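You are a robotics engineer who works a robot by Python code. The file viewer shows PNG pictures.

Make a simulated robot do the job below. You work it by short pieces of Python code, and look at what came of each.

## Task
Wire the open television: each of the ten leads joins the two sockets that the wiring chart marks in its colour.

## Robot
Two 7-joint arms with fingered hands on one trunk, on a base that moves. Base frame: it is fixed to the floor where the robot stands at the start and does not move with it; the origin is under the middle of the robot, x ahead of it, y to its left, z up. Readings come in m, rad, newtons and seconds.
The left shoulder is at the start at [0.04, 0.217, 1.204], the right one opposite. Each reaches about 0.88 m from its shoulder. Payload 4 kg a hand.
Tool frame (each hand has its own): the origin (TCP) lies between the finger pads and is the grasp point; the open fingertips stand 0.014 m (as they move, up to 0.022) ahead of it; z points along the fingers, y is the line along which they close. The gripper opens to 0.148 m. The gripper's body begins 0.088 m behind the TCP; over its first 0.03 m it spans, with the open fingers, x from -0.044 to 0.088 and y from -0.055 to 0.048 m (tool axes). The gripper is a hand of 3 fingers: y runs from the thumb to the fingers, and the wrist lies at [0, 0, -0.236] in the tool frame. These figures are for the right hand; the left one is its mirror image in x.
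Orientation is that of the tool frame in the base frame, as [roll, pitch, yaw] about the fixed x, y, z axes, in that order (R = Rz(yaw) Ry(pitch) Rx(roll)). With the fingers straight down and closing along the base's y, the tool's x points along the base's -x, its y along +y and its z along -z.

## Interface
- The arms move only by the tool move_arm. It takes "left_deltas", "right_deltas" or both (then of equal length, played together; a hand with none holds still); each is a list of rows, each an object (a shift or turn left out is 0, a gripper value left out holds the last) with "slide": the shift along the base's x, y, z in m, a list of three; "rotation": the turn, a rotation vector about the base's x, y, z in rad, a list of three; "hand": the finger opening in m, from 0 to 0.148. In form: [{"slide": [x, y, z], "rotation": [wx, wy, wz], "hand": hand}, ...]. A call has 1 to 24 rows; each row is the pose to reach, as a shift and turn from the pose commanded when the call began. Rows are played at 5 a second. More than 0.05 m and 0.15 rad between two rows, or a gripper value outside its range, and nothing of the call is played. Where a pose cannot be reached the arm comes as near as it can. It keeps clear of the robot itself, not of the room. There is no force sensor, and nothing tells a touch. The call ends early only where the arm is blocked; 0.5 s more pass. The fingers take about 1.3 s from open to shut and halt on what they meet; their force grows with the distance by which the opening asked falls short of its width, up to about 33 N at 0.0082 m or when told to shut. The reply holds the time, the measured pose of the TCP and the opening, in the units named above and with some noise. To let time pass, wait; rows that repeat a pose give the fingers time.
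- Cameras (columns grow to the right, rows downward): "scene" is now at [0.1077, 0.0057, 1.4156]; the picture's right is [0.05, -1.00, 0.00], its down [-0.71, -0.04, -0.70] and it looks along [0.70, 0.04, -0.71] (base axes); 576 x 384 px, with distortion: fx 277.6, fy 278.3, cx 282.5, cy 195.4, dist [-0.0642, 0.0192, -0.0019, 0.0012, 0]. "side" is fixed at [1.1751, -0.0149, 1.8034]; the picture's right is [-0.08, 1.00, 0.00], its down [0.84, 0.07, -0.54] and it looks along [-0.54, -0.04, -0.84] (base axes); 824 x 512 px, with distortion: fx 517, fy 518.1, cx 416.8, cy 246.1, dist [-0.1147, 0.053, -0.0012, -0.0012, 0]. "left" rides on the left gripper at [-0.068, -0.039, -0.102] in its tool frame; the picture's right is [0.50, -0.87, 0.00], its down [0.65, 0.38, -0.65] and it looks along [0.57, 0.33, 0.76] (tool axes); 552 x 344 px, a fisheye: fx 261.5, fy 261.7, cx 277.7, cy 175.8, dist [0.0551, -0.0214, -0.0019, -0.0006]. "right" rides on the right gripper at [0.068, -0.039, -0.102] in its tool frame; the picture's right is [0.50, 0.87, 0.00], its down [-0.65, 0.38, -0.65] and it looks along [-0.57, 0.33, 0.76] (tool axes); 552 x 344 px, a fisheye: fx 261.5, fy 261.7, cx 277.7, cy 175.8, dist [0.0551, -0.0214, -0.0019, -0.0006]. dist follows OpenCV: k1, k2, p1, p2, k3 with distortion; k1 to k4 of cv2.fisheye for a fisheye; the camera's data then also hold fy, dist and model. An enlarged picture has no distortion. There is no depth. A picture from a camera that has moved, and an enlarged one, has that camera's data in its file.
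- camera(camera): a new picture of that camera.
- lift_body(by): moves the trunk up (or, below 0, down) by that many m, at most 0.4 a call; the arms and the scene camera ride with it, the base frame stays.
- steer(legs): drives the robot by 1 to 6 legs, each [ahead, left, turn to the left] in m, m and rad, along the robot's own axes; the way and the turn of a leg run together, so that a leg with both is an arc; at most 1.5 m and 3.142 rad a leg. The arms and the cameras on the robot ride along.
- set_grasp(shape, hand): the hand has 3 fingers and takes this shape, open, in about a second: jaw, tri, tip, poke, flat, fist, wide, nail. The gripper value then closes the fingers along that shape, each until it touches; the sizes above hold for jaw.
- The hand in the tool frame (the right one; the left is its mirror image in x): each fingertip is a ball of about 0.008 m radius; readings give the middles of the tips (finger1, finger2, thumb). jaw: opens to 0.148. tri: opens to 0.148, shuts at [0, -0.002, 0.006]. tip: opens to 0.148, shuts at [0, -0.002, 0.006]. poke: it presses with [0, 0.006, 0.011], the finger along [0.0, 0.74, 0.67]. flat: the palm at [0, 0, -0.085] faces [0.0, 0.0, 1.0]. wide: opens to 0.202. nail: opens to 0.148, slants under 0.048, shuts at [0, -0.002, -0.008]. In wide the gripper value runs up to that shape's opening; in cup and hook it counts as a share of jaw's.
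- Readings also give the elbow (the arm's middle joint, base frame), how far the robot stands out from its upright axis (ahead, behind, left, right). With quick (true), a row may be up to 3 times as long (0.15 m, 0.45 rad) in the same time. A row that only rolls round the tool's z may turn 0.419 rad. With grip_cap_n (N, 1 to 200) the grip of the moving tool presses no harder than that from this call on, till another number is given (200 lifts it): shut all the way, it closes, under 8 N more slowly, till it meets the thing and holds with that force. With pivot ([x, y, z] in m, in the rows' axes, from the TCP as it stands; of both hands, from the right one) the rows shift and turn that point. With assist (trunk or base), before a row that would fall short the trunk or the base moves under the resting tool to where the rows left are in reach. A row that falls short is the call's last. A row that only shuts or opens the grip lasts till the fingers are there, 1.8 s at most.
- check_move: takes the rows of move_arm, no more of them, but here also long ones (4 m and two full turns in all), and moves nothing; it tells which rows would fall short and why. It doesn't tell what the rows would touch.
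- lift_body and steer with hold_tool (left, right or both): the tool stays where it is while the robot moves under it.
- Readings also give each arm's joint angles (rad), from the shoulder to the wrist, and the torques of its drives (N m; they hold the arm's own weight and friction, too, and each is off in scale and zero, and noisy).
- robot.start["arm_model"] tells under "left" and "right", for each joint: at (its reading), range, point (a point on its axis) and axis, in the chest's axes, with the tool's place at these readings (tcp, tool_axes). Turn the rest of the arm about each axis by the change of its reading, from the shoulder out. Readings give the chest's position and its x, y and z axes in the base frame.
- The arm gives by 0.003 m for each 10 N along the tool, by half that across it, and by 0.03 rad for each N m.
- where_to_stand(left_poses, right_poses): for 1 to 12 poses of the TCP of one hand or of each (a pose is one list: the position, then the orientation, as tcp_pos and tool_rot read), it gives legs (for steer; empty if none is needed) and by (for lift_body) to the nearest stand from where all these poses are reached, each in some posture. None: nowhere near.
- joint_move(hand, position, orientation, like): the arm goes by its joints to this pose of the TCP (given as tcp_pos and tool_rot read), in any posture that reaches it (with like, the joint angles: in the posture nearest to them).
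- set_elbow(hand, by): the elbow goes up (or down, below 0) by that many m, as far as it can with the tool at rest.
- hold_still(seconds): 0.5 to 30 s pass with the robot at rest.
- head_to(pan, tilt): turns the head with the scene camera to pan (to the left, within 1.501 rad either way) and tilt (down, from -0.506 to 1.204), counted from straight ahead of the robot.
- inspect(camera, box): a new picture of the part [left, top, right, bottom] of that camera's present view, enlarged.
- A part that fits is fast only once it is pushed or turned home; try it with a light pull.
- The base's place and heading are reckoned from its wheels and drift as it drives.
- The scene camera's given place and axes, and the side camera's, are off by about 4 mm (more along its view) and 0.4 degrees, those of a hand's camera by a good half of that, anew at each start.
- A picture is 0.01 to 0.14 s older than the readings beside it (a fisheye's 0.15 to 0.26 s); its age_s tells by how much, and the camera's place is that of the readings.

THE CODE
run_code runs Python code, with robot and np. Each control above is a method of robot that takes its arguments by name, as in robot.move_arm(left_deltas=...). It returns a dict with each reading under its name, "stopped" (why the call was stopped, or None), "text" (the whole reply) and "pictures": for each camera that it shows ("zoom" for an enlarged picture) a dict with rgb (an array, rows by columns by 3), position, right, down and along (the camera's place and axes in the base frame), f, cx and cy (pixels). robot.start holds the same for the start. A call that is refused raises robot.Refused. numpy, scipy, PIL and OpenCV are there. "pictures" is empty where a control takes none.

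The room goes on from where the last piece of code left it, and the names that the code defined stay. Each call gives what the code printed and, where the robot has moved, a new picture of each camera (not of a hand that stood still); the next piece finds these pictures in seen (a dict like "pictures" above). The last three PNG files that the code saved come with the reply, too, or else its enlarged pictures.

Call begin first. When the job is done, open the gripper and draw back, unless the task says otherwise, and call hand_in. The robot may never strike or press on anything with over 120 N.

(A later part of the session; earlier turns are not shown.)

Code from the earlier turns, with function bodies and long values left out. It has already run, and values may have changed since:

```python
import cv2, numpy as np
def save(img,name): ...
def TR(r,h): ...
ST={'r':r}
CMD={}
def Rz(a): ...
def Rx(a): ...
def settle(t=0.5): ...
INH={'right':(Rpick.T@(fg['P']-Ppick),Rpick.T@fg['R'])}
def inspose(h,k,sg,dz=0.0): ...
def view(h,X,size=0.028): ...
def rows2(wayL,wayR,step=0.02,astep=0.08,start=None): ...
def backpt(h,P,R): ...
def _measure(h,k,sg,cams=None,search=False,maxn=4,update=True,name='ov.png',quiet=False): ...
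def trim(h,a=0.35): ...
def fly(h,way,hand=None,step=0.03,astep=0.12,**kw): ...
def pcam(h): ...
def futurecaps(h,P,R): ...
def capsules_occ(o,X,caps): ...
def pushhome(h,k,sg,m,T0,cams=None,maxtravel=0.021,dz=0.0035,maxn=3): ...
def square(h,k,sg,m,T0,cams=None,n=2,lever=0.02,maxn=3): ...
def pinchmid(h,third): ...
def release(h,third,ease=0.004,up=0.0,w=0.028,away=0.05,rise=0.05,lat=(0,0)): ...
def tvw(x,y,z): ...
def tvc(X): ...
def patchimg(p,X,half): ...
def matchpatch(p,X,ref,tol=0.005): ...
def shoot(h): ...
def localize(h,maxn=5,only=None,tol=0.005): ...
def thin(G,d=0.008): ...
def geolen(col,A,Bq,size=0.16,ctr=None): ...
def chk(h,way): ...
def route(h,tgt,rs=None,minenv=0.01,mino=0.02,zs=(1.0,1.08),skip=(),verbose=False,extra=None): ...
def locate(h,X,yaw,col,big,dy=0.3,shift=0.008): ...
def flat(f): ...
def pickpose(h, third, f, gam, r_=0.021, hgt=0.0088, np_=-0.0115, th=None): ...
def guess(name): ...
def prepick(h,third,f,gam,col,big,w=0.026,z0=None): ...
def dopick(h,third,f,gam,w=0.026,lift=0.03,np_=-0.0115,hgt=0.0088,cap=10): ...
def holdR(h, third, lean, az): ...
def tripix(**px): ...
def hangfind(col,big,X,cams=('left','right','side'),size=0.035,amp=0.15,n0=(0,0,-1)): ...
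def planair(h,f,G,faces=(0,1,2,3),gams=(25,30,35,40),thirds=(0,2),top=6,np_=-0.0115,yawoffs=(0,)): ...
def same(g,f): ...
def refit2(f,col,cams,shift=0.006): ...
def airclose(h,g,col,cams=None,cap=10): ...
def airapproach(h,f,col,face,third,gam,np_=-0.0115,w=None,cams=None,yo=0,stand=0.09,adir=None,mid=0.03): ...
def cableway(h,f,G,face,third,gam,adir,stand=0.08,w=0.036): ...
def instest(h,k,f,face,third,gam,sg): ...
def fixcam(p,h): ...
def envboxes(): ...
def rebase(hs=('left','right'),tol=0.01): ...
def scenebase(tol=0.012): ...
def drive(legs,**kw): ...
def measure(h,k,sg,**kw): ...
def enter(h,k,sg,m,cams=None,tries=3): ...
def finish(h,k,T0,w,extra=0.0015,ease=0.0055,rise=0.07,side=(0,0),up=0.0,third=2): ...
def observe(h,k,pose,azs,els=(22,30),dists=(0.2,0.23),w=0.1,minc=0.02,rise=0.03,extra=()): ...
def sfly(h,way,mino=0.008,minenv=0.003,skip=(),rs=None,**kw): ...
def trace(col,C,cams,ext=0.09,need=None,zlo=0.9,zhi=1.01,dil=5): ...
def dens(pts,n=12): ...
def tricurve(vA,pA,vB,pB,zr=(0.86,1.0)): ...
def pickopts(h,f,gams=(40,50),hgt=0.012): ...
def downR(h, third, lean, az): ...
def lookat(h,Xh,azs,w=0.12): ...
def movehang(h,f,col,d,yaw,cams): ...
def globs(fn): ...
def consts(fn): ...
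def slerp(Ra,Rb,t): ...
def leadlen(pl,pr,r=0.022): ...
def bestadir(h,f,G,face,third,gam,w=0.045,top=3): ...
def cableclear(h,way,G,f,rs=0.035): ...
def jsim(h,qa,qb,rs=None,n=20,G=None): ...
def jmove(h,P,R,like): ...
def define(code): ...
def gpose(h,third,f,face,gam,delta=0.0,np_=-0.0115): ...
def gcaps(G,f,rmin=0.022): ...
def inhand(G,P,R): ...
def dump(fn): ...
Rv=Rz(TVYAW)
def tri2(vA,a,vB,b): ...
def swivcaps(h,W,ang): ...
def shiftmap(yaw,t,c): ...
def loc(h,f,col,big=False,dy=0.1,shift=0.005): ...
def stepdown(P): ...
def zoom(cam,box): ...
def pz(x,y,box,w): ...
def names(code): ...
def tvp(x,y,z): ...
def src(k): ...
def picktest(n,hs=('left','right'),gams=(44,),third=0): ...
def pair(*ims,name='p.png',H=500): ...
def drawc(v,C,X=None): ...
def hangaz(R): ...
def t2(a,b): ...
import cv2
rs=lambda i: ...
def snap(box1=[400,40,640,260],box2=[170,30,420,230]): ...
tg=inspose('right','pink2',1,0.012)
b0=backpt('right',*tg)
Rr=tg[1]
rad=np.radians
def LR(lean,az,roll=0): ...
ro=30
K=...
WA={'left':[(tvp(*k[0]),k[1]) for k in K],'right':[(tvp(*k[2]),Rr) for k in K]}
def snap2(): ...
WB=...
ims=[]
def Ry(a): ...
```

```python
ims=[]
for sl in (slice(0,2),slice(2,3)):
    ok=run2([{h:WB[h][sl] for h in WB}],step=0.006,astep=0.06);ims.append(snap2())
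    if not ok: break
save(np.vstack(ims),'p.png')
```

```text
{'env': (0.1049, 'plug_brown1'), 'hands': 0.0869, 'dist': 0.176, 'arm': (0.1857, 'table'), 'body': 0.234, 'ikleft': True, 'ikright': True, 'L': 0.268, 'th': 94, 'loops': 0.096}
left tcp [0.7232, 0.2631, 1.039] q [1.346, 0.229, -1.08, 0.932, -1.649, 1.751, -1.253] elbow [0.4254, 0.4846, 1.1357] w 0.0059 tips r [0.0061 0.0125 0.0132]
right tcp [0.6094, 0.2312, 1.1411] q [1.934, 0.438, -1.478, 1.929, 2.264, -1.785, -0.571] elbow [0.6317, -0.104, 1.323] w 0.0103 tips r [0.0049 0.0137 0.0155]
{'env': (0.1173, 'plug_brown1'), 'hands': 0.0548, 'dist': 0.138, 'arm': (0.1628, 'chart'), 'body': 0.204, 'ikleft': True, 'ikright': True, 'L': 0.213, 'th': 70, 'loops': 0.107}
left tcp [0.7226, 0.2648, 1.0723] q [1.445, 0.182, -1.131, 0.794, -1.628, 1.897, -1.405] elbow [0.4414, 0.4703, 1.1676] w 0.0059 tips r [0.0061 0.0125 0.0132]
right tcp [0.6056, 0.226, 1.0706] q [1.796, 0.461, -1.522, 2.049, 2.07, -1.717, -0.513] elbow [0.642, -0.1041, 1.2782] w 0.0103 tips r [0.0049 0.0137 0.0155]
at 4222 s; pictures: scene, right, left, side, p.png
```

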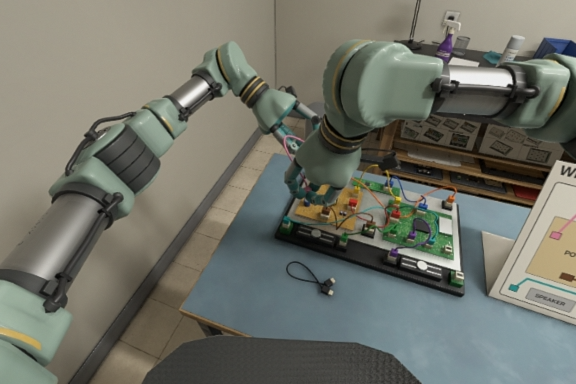

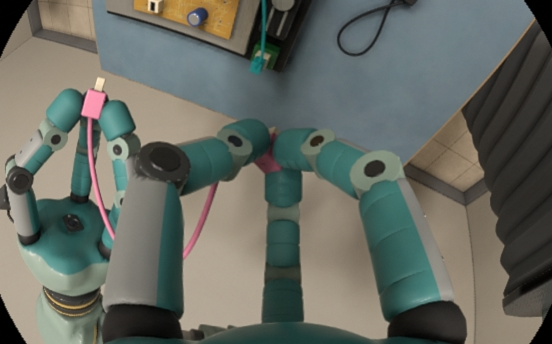

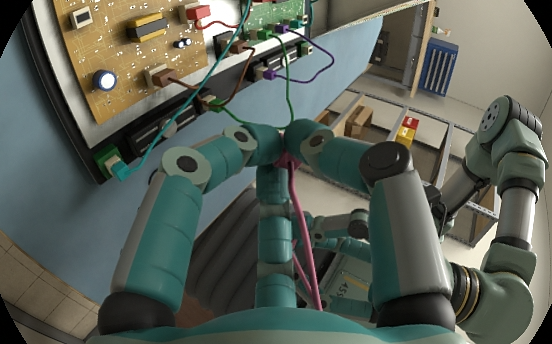

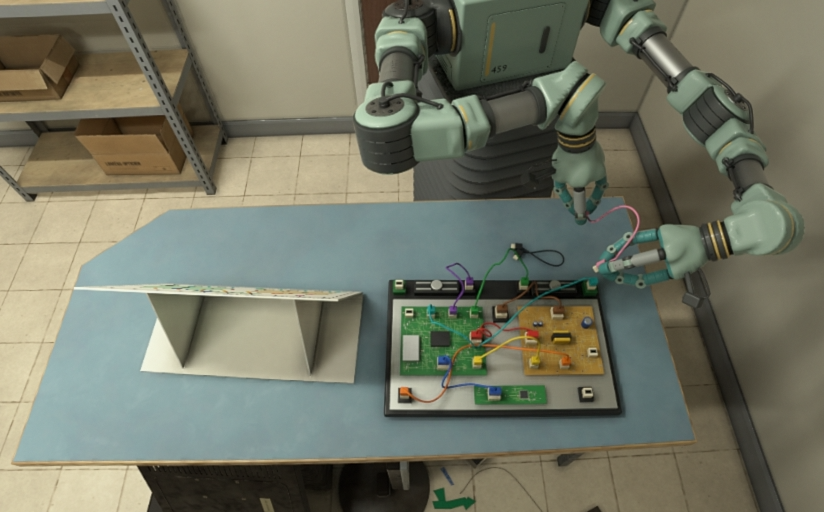

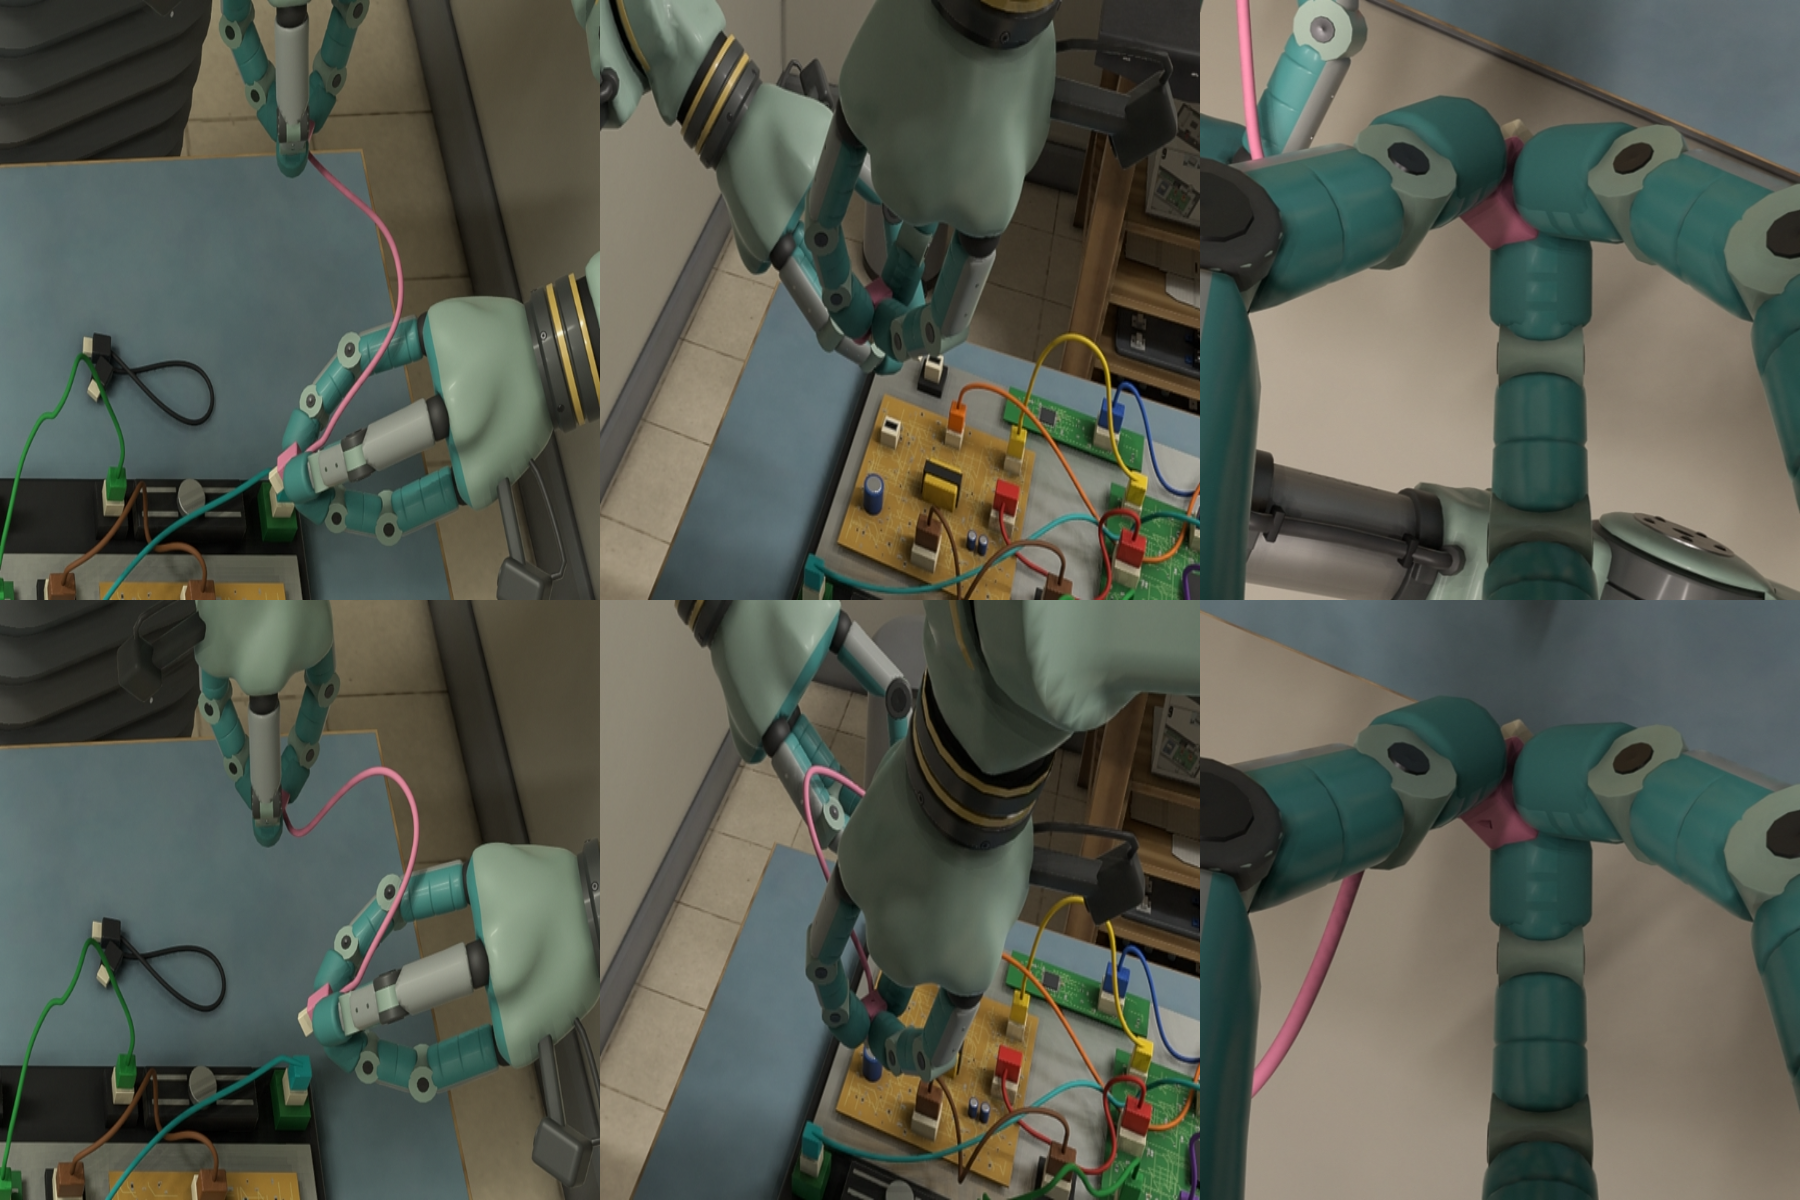

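```python
b=backpt('right',*CMD['right']);print(seeing(b,('left','side','scene')))
ims=[cv2.resize(np.array(view(c,b,0.04)['rgb']),(620,620)) for c in ('side','scene','left')]
save(np.hstack(ims),'p.png')
```

```text
('left', 'scene')
at 4222 s; pictures: p.png
```

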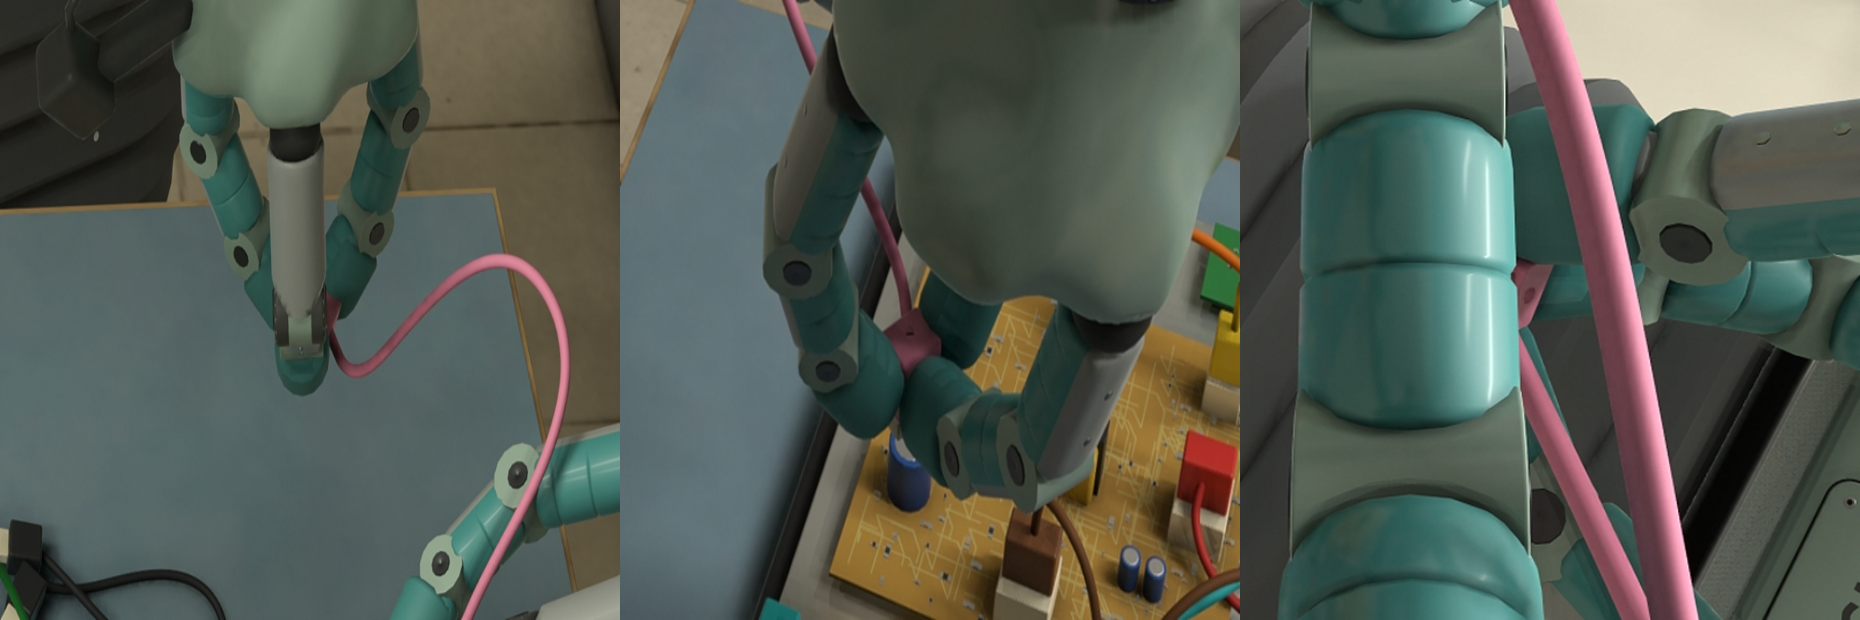

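```python
R25=Rz(rad(25))@Rr
def dist_(): return round(np.linalg.norm(backpt('left',*CMD['left'])-backpt('right',*CMD['right'])),3),round(leadlen(CMD['left'],CMD['right']),3)
WC={'left':[(tvp(70,160,1065),LR(55,85,65)),(tvp(70,155,1060),LR(55,80,85))],'right':[(tvp(-80,128,1085),Rz(rad(38))@Rr),(tvp(-105,125,1095),R25)]}
print(ev(rows2(WC['left'],WC['right'],step=0.02,astep=0.2)),(WC['left'][1][1]@gapdir('left',0)).round(2))
def snap3():
    b=backpt('right',*CMD['right']);return np.hstack([cv2.resize(np.array(view(c,b,r)['rgb']),(600,600)) for c,r in (('side',0.05),('scene',0.06),('left',0.04))])
ims=[]
for sl in (slice(0,1),slice(1,2)):
    ok=run2([{h:WC[h][sl] for h in WC}],step=0.005,astep=0.06);print(dist_())
    if not ok: break
    ims.append(snap3())
save(np.vstack(ims),'p.png')
```

```text
{'env': (0.1297, 'plug_brown1'), 'hands': 0.0662, 'dist': 0.166, 'arm': (0.1721, 'chart'), 'body': 0.152, 'ikleft': False, 'qleft': array([ 1.54, -0.05, -1.36,  0.23, -1.65,  2.26, -2.97]), 'ikright': True, 'qright': array([ 2.03,  0.33, -1.66,  2.16,  2.16, -1.69,  0.12]), 'L': 0.233, 'th': 40, 'loops': 0.118} [-0.99  0.12  0.07]
{'env': (0.1373, 'plug_teal2'), 'hands': 0.0584, 'dist': 0.14, 'arm': (0.1664, 'chart'), 'body': 0.175, 'ikleft': True, 'ikright': True, 'L': 0.202, 'th': 48, 'loops': 0.124}
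left tcp [0.7225, 0.2636, 1.0639] q [1.487, 0.101, -1.222, 0.592, -1.618, 2.033, -2.264] elbow [0.4559, 0.4442, 1.1802] w 0.0063 tips r [0.0061 0.0125 0.0132]
right tcp [0.5748, 0.2221, 1.0853] q [1.927, 0.408, -1.592, 2.131, 2.11, -1.7, -0.187] elbow [0.6317, -0.0881, 1.321] w 0.0103 tips r [0.0049 0.0137 0.0155]
(np.float64(0.14), np.float64(0.166))
{'env': (0.1297, 'plug_brown1'), 'hands': 0.1049, 'dist': 0.166, 'arm': (0.21, 'chart'), 'body': 0.152, 'ikleft': False, 'ikright': True, 'L': 0.233, 'th': 37, 'loops': 0.118}
rows 0 7 left hand would fall short: row 7 (row 7: the arm is stretched; short by 0.003 m and 0.052 rad; no clear posture reaches the last pose from here; it does with the base 0.1 m ahead and 0.0 to the left; it does with the tool turned by [0.07, -0.157, 0.209] rad about the base axes; with assist the robot looks for a place from which the rows are in reach)
(np.float64(0.14), np.float64(0.166))
at 4227 s; pictures: scene, right, left, side, p.png
```

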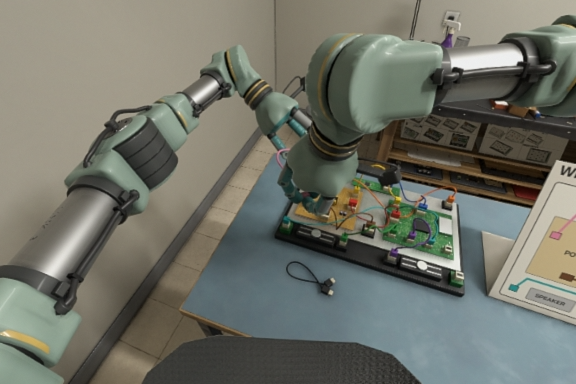

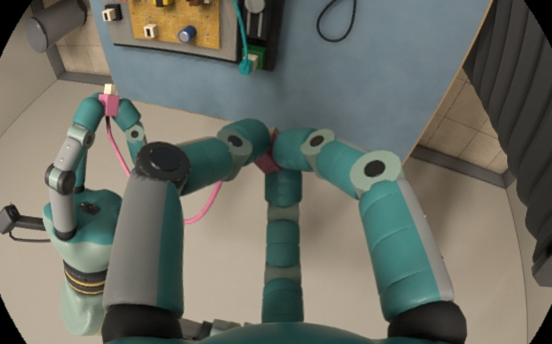

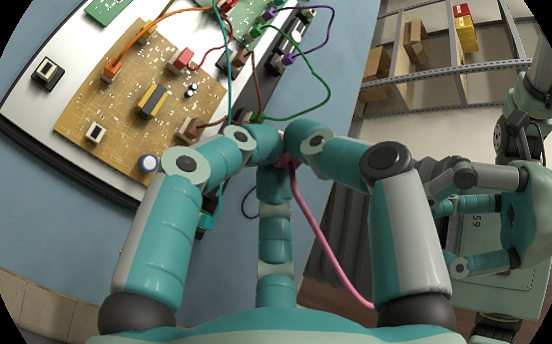

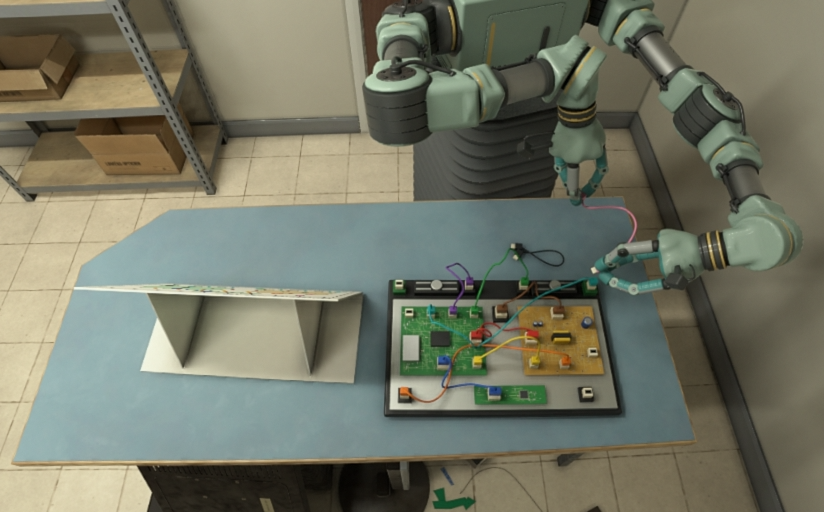

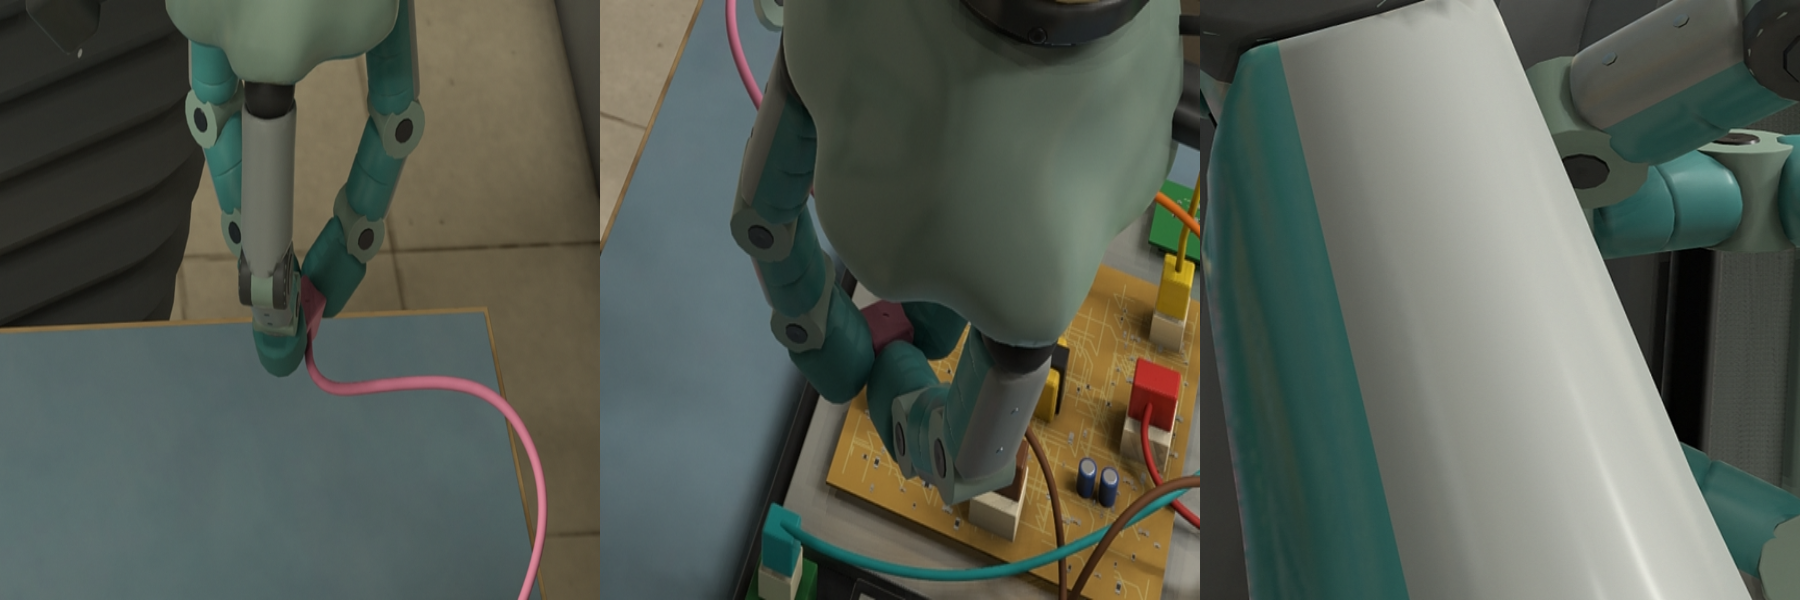

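```python
ok=run2([{'left':[(tvp(70,160,1065),LR(55,88,43))],'right':[CMD['right']]}],step=0.005,astep=0.06)
b=backpt('right',*CMD['right'])
vL=view('left',b+Rv@np.array([0.015,0.015,0]),0.05);vS=view('side',b+Rv@np.array([0.015,0.015,0]),0.06)
print(vL['rgb'].shape,vS['rgb'].shape)
save(np.hstack([cv2.resize(np.array(v['rgb']),(800,800)) for v in (vL,vS)]),'p.png')
```

```text
{'env': (0.1381, 'plug_brown1'), 'hands': 0.0955, 'dist': 0.14, 'arm': (0.204, 'chart'), 'body': 0.175, 'ikleft': True, 'ikright': True, 'L': 0.203, 'th': 36, 'loops': 0.126}
left tcp [0.7231, 0.2637, 1.0637] q [1.456, 0.15, -1.176, 0.714, -1.607, 1.937, -1.735] elbow [0.4477, 0.4601, 1.1708] w 0.0063 tips r [0.0061 0.0125 0.0132]
right tcp [0.5748, 0.2222, 1.0853] q [1.927, 0.408, -1.592, 2.131, 2.11, -1.7, -0.187] elbow [0.6317, -0.0881, 1.321] w 0.0103 tips r [0.0049 0.0137 0.0155]
(552, 552, 3) (511, 824, 3)
at 4230 s; pictures: scene, left, side, p.png
```

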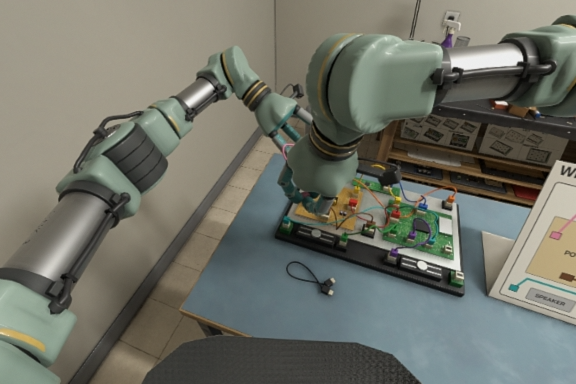

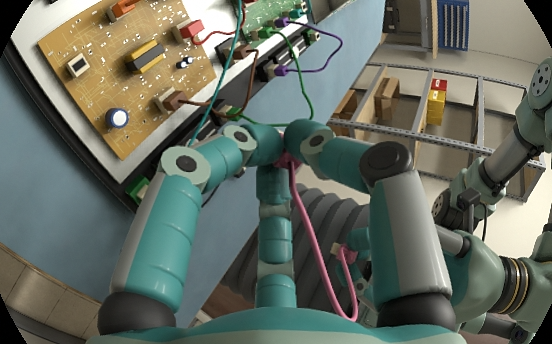

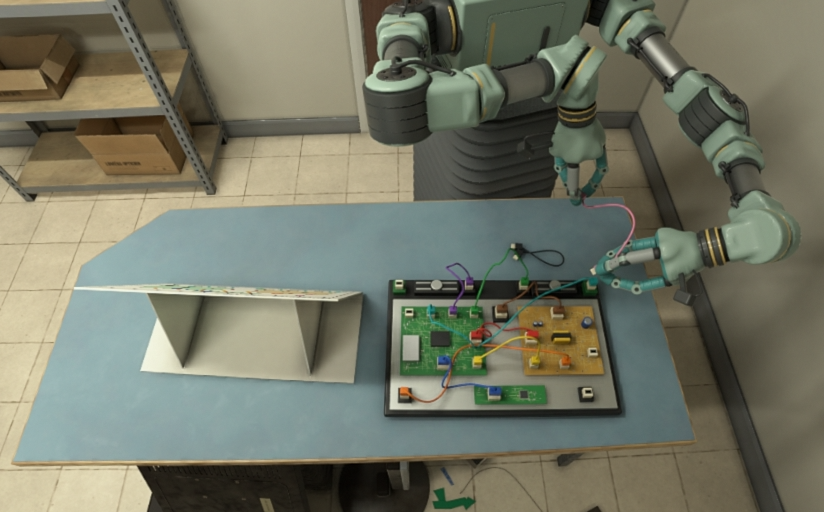

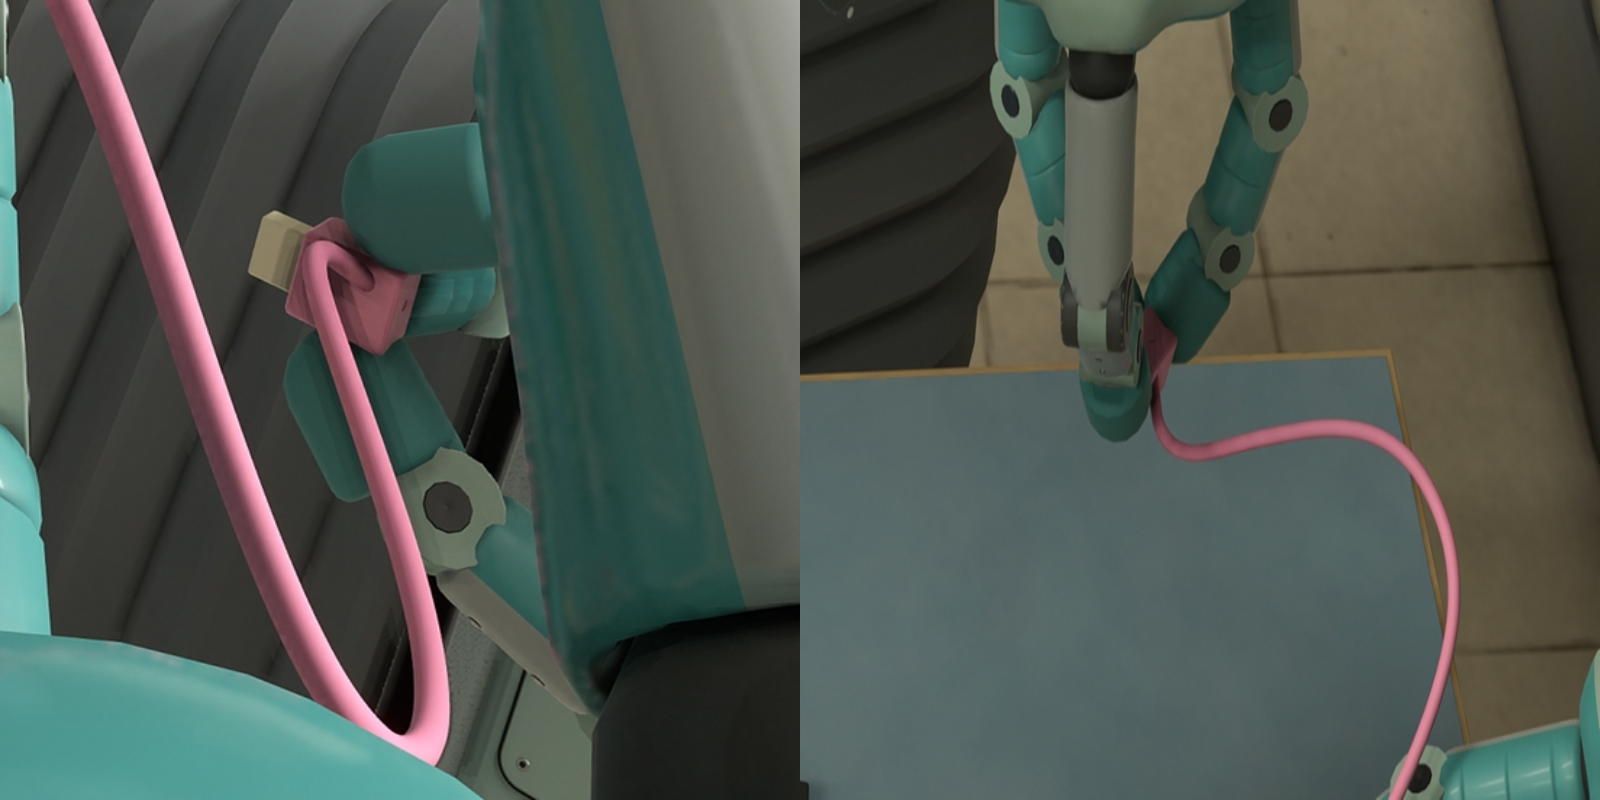

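```python
out=holdscan('left','pink2',tg,N=300000,azr=(50,115),dr=(0.08,0.15),zr=(0.93,1.03),lar=(130,230),lnr=(0.4,1.3),Lmax=0.235,thmax=1.9,elmax=40)
for d in out:
    b=backpt('left',d['P'],d['R']);n=d['R']@INH['left'][1][:,2];c=b-n*0.06+d['R']@gapdir('left',0)*0.03;d['c']=tvc(c);v=Rv.T@(c-b0);d['gaz']=np.degrees(np.arctan2(v[1],v[0]))
o2=sorted([d for d in out if d['oth']>0.026 and d['vis']>0.002 and d['own']>0.002],key=lambda d:d['gaz'])[:60]
res=eyepick('left',o2,tg,minvis=0.002,top=12)
for d in res: print(round(d['gaz']),d['c'].round(),(d['R']@gapdir('left',0)).round(1))
```

```text
{'reach': 140889, 'fov': 128077, 'L': 23554, 'own': 5600, 'other': 848} 1032
[243. 254. 932.] [ 0.77 -0.43 -0.47] L 0.199 th 88 own 0.0023 vis 0.0052 el 18 dist 0.23 caz 99 loops 0.113 oth 0.027
[236. 258. 933.] [ 0.81 -0.32 -0.48] L 0.203 th 91 own 0.0053 vis 0.0051 el 18 dist 0.24 caz 105 loops 0.110 oth 0.027
[226. 247. 932.] [ 0.92 -0.2  -0.35] L 0.196 th 101 own 0.0037 vis 0.0056 el 18 dist 0.22 caz 113 loops 0.090 oth 0.023
[224. 258. 935.] [ 0.75 -0.28 -0.6 ] L 0.205 th 94 own 0.0024 vis 0.0044 el 21 dist 0.24 caz 108 loops 0.110 oth 0.027
[234. 254. 938.] [ 0.86 -0.39 -0.33] L 0.208 th 94 own 0.0050 vis 0.0059 el 15 dist 0.23 caz 105 loops 0.110 oth 0.025
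[221. 245. 934.] [ 0.8  -0.37 -0.48] L 0.203 th 98 own 0.0029 vis 0.0059 el 16 dist 0.23 caz 110 loops 0.102 oth 0.020
[245. 269. 939.] [ 0.91 -0.28 -0.29] L 0.212 th 90 own 0.0073 vis 0.0055 el 17 dist 0.24 caz 105 loops 0.118 oth 0.035
[243. 270. 933.] [ 0.94 -0.22 -0.27] L 0.215 th 91 own 0.0055 vis 0.0064 el 14 dist 0.24 caz 108 loops 0.111 oth 0.035
0 [243. 254. 932.] [ 0.77 -0.43 -0.47] L 0.199 own 0.0023 vis 0.0052 el 18 dist 0.23 caz 99 loops 0.113 oth 0.027 [ 1.1  0.1 -0.9  0.6 -1.8  0.8 -0.4] arms 0.139
1 [229. 259. 939.] [ 0.75 -0.39 -0.54] L 0.213 own 0.0041 vis 0.0052 el 18 dist 0.24 caz 105 loops 0.120 oth 0.027 [ 1.2  0.2 -1.   0.8 -1.9  0.9  0.1] arms 0.131
2 [253. 264. 942.] [ 0.79 -0.34 -0.5 ] L 0.208 own 0.0062 vis 0.0045 el 21 dist 0.24 caz 99 loops 0.123 oth 0.027 [ 1.2  0.1 -0.9  0.7 -1.9  0.8 -0.2] arms 0.126
3 [251. 282. 931.] [ 0.88 -0.25 -0.39] L 0.229 own 0.0024 vis 0.0064 el 13 dist 0.25 caz 104 loops 0.134 oth 0.041 [ 1.   0.2 -0.9  0.8 -2.1  0.6  0.2] arms 0.141
4 [237. 264. 937.] [ 0.68 -0.33 -0.65] L 0.207 own 0.0031 vis 0.0040 el 22 dist 0.25 caz 101 loops 0.121 oth 0.029 [ 1.3  0.1 -1.   0.6 -2.   1.  -0. ] arms 0.108
5 [250. 271. 937.] [ 0.73 -0.36 -0.58] L 0.216 own 0.0062 vis 0.0049 el 19 dist 0.25 caz 99 loops 0.131 oth 0.034 [ 1.2  0.1 -1.   0.5 -1.8  0.9 -0.2] arms 0.127
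6 [233. 273. 935.] [ 0.82 -0.16 -0.54] L 0.221 own 0.0022 vis 0.0053 el 18 dist 0.24 caz 111 loops 0.121 oth 0.030 [ 1.1  0.2 -1.   1.  -2.5  0.8  0.7] arms 0.106
7 [253. 269. 949.] [ 0.79 -0.39 -0.48] L 0.218 own 0.0029 vis 0.0046 el 20 dist 0.25 caz 98 loops 0.133 oth 0.034 [ 1.2  0.1 -0.9  0.6 -1.8  0.8 -0.3] arms 0.139
8 [243. 277. 938.] [ 0.79 -0.36 -0.49] L 0.223 own 0.0074 vis 0.0053 el 18 dist 0.25 caz 101 loops 0.134 oth 0.042 [ 1.1  0.2 -0.9  0.7 -1.9  0.8 -0.1] arms 0.145
9 [248. 288. 930.] [ 0.84 -0.41 -0.37] L 0.234 own 0.0031 vis 0.0063 el 13 dist 0.26 caz 99 loops 0.143 oth 0.058 [ 1.1  0.1 -0.8  0.6 -1.6  0.7 -0.6] arms 0.172
10 [254. 273. 948.] [ 0.78 -0.41 -0.47] L 0.218 own 0.0071 vis 0.0043 el 21 dist 0.26 caz 96 loops 0.136 oth 0.040 [ 1.2  0.1 -0.9  0.5 -1.7  0.8 -0.6] arms 0.147
11 [222. 273. 934.] [ 0.7  -0.24 -0.67] L 0.223 own 0.0078 vis 0.0049 el 20 dist 0.25 caz 109 loops 0.126 oth 0.037 [ 1.2  0.2 -1.1  0.9 -2.2  1.   0.5] arms 0.105
60 candidates
97 [ 211.  251. 1002.] [ 0.2 -0.5  0.8]
97 [ 209.  261. 1013.] [ 0.4 -0.4  0.8]
90 [ 222.  257. 1012.] [ 0.3 -0.5  0.8]
93 [ 216.  279. 1000.] [ 0.3 -0.3  0.9]
90 [ 222.  256. 1013.] [ 0.5 -0.5  0.7]
87 [ 229.  267. 1011.] [ 0.4 -0.4  0.8]
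96 [ 212.  265. 1009.] [ 0.5 -0.3  0.8]
90 [ 223.  268. 1020.] [ 0.3 -0.5  0.8]
94 [ 214.  274. 1010.] [ 0.3 -0.4  0.8]
96 [208. 287. 996.] [ 0.2 -0.5  0.9]
92 [ 219.  268. 1017.] [ 0.2 -0.6  0.8]
95 [ 213.  269. 1011.] [ 0.6 -0.3  0.7]
at 4230 s; pictures: none, as the robot has not moved
```

```python
d=res[5];EYE=(d['P'],d['R']);up=np.array([0,0,1.])
KL=[(tvp(70,185,1105),LR(55,105,15)),(tvp(140,230,1090),LR(53,135,0)),(tvp(215,258,1055),EYE[1]),(EYE[0]+up*0.07,EYE[1])]
KR=[(tvp(-35,130,1060),Rz(rad(38))@Rr),(tvp(65,135,1045),Rz(rad(30))@Rr),(tvp(170,142,1015),Rz(rad(12))@Rr),(tg[0]+up*0.05,Rr)]
WD={'left':KL,'right':KR};print(ev(rows2(KL,KR,step=0.02,astep=0.2)))
ims=[]
for sl in (slice(0,2),slice(2,4)):
    ok=run2([{h:WD[h][sl] for h in WD}],step=0.007,astep=0.06);print(dist_())
    if not ok: break
    ims.append(snap2())
if ims: save(np.vstack(ims),'p.png')
```

```text
{'env': (0.0563, 'plug_orange1'), 'hands': 0.0316, 'dist': 0.13, 'arm': (0.1533, 'chart'), 'body': 0.183, 'ikleft': True, 'qleft': array([ 1.31,  0.13, -0.96,  0.67, -1.97,  0.99, -0.02]), 'ikright': True, 'qright': array([ 1.58,  0.11, -1.61,  0.78,  1.82, -1.62, -0.6 ]), 'L': 0.222, 'th': 99, 'loops': 0.05}
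{'env': (0.1157, 'plug_brown1'), 'hands': 0.0504, 'dist': 0.137, 'arm': (0.1539, 'chart'), 'body': 0.177, 'ikleft': True, 'ikright': True, 'L': 0.213, 'th': 99, 'loops': 0.101}
left tcp [0.7887, 0.3376, 1.0884] q [1.318, 0.372, -0.939, 1.271, -1.984, 1.344, 0.216] elbow [0.3935, 0.5297, 1.1287] w 0.0058 tips r [0.0061 0.0125 0.0132]
right tcp [0.7185, 0.2412, 1.0457] q [1.744, 0.422, -1.597, 1.686, 1.974, -1.702, -0.511] elbow [0.6477, -0.0887, 1.2613] w 0.0103 tips r [0.0049 0.0137 0.0155]
(np.float64(0.12), np.float64(0.149))
{'env': (0.0563, 'plug_orange1'), 'hands': 0.0312, 'dist': 0.125, 'arm': (0.1558, 'chart'), 'body': 0.303, 'ikleft': True, 'ikright': True, 'L': 0.222, 'th': 98, 'loops': 0.05}
left tcp [0.8965, 0.3849, 1.0054] q [1.293, 0.141, -0.927, 0.724, -2.039, 1.007, 0.016] elbow [0.4404, 0.4561, 1.1183] w 0.0058 tips r [0.0061 0.0125 0.0132]
right tcp [0.8669, 0.2634, 0.9748] q [1.59, 0.143, -1.62, 0.855, 1.826, -1.618, -0.559] elbow [0.6329, 0.0148, 1.2099] w 0.0103 tips r [0.0049 0.0137 0.0155]
(np.float64(0.125), np.float64(0.153))
at 4245 s; pictures: scene, right, left, side, p.png
```

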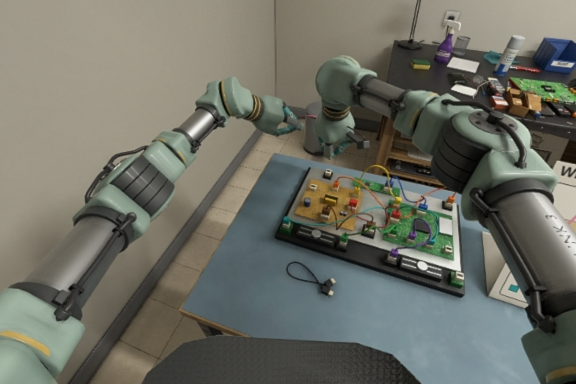

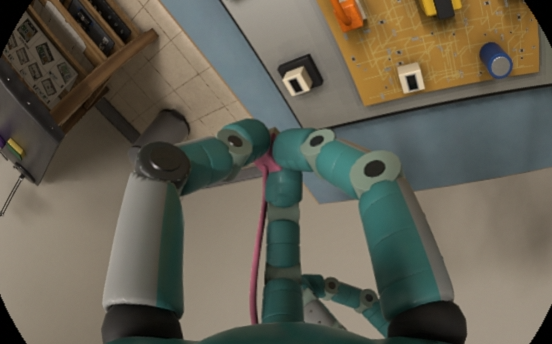

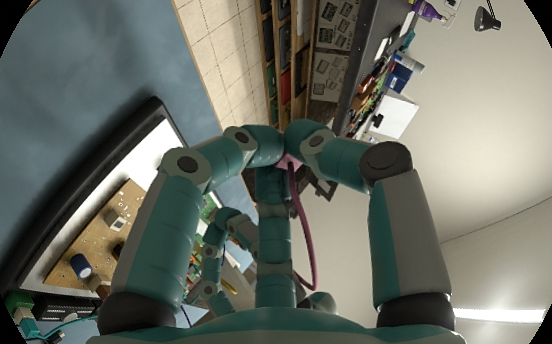

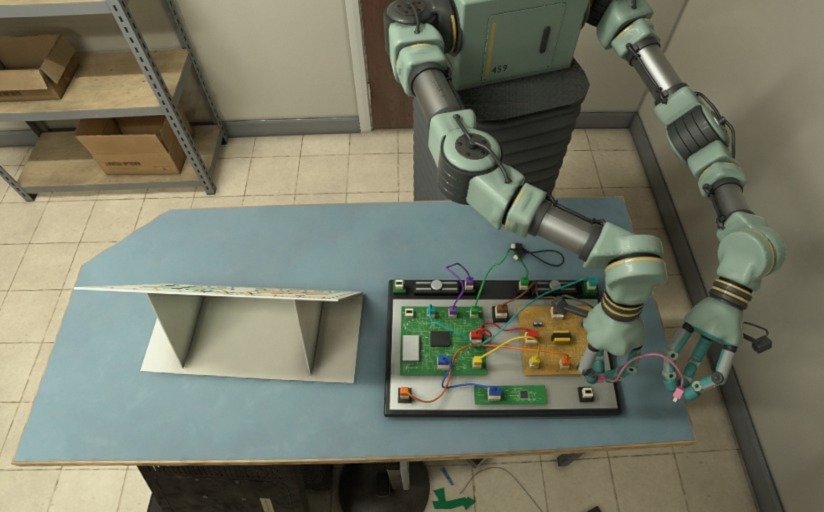

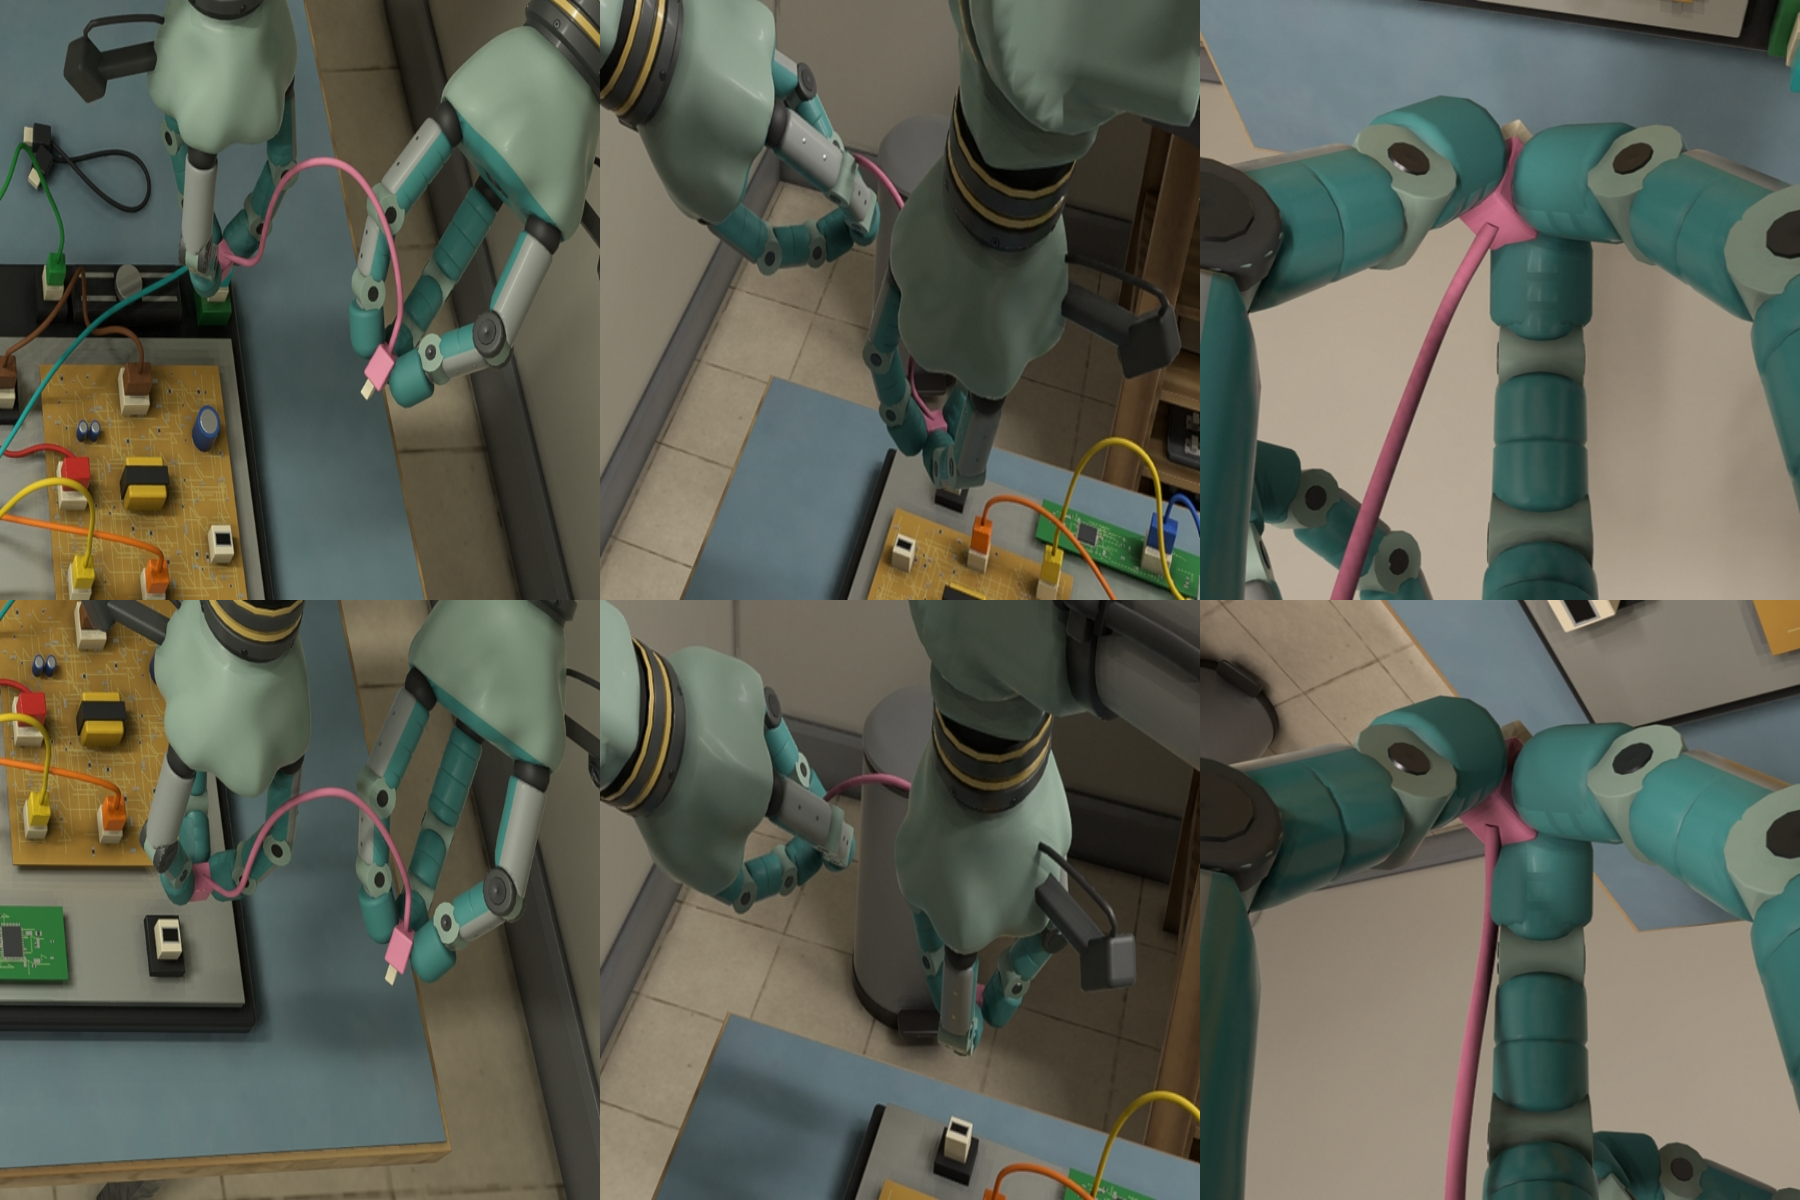

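```python
tg=inspose('right','pink2',1,0.013)
ok=run2([{'left':[(EYE[0]+up*0.03,EYE[1]),(EYE[0]+up*0.003,EYE[1])],'right':[(tg[0]+up*0.02,tg[1]),tg]}],step=0.004,astep=0.05,env=0.008,skip=('pink2',))
settle(0.5)
m=_measure('right','pink2',1,update=False)
pair(zrgb('side',[520,300,700,420]),zrgb('scene',[290,120,420,220]),H=600)
```

```text
{'env': (0.0215, 'plug_orange1'), 'hands': 0.0338, 'dist': 0.124, 'arm': (0.1662, 'table'), 'body': 0.391, 'ikleft': True, 'ikright': True, 'L': 0.222, 'th': 82, 'loops': 0.019}
left tcp [0.8946, 0.3854, 0.9381] q [1.208, 0.101, -0.899, 0.621, -1.976, 0.909, -0.108] elbow [0.4374, 0.4423, 1.087] w 0.0058 tips r [0.0061 0.0125 0.0132]
right tcp [0.8669, 0.2633, 0.9246] q [1.508, 0.134, -1.627, 0.831, 1.74, -1.531, -0.586] elbow [0.6325, 0.0185, 1.1778] w 0.0103 tips r [0.0049 0.0137 0.0155]
tip [-1.63  1.47  4.24] rot [-1.1 -0.5  3.6] inl 46/51 offs 0.05 in hand [-0.18 -0.09 -0.05] [-1.4 -0.4  3.3] creep 0.7 [4, 1]
at 4251 s; pictures: scene, right, left, side, ov.png, p.png
```

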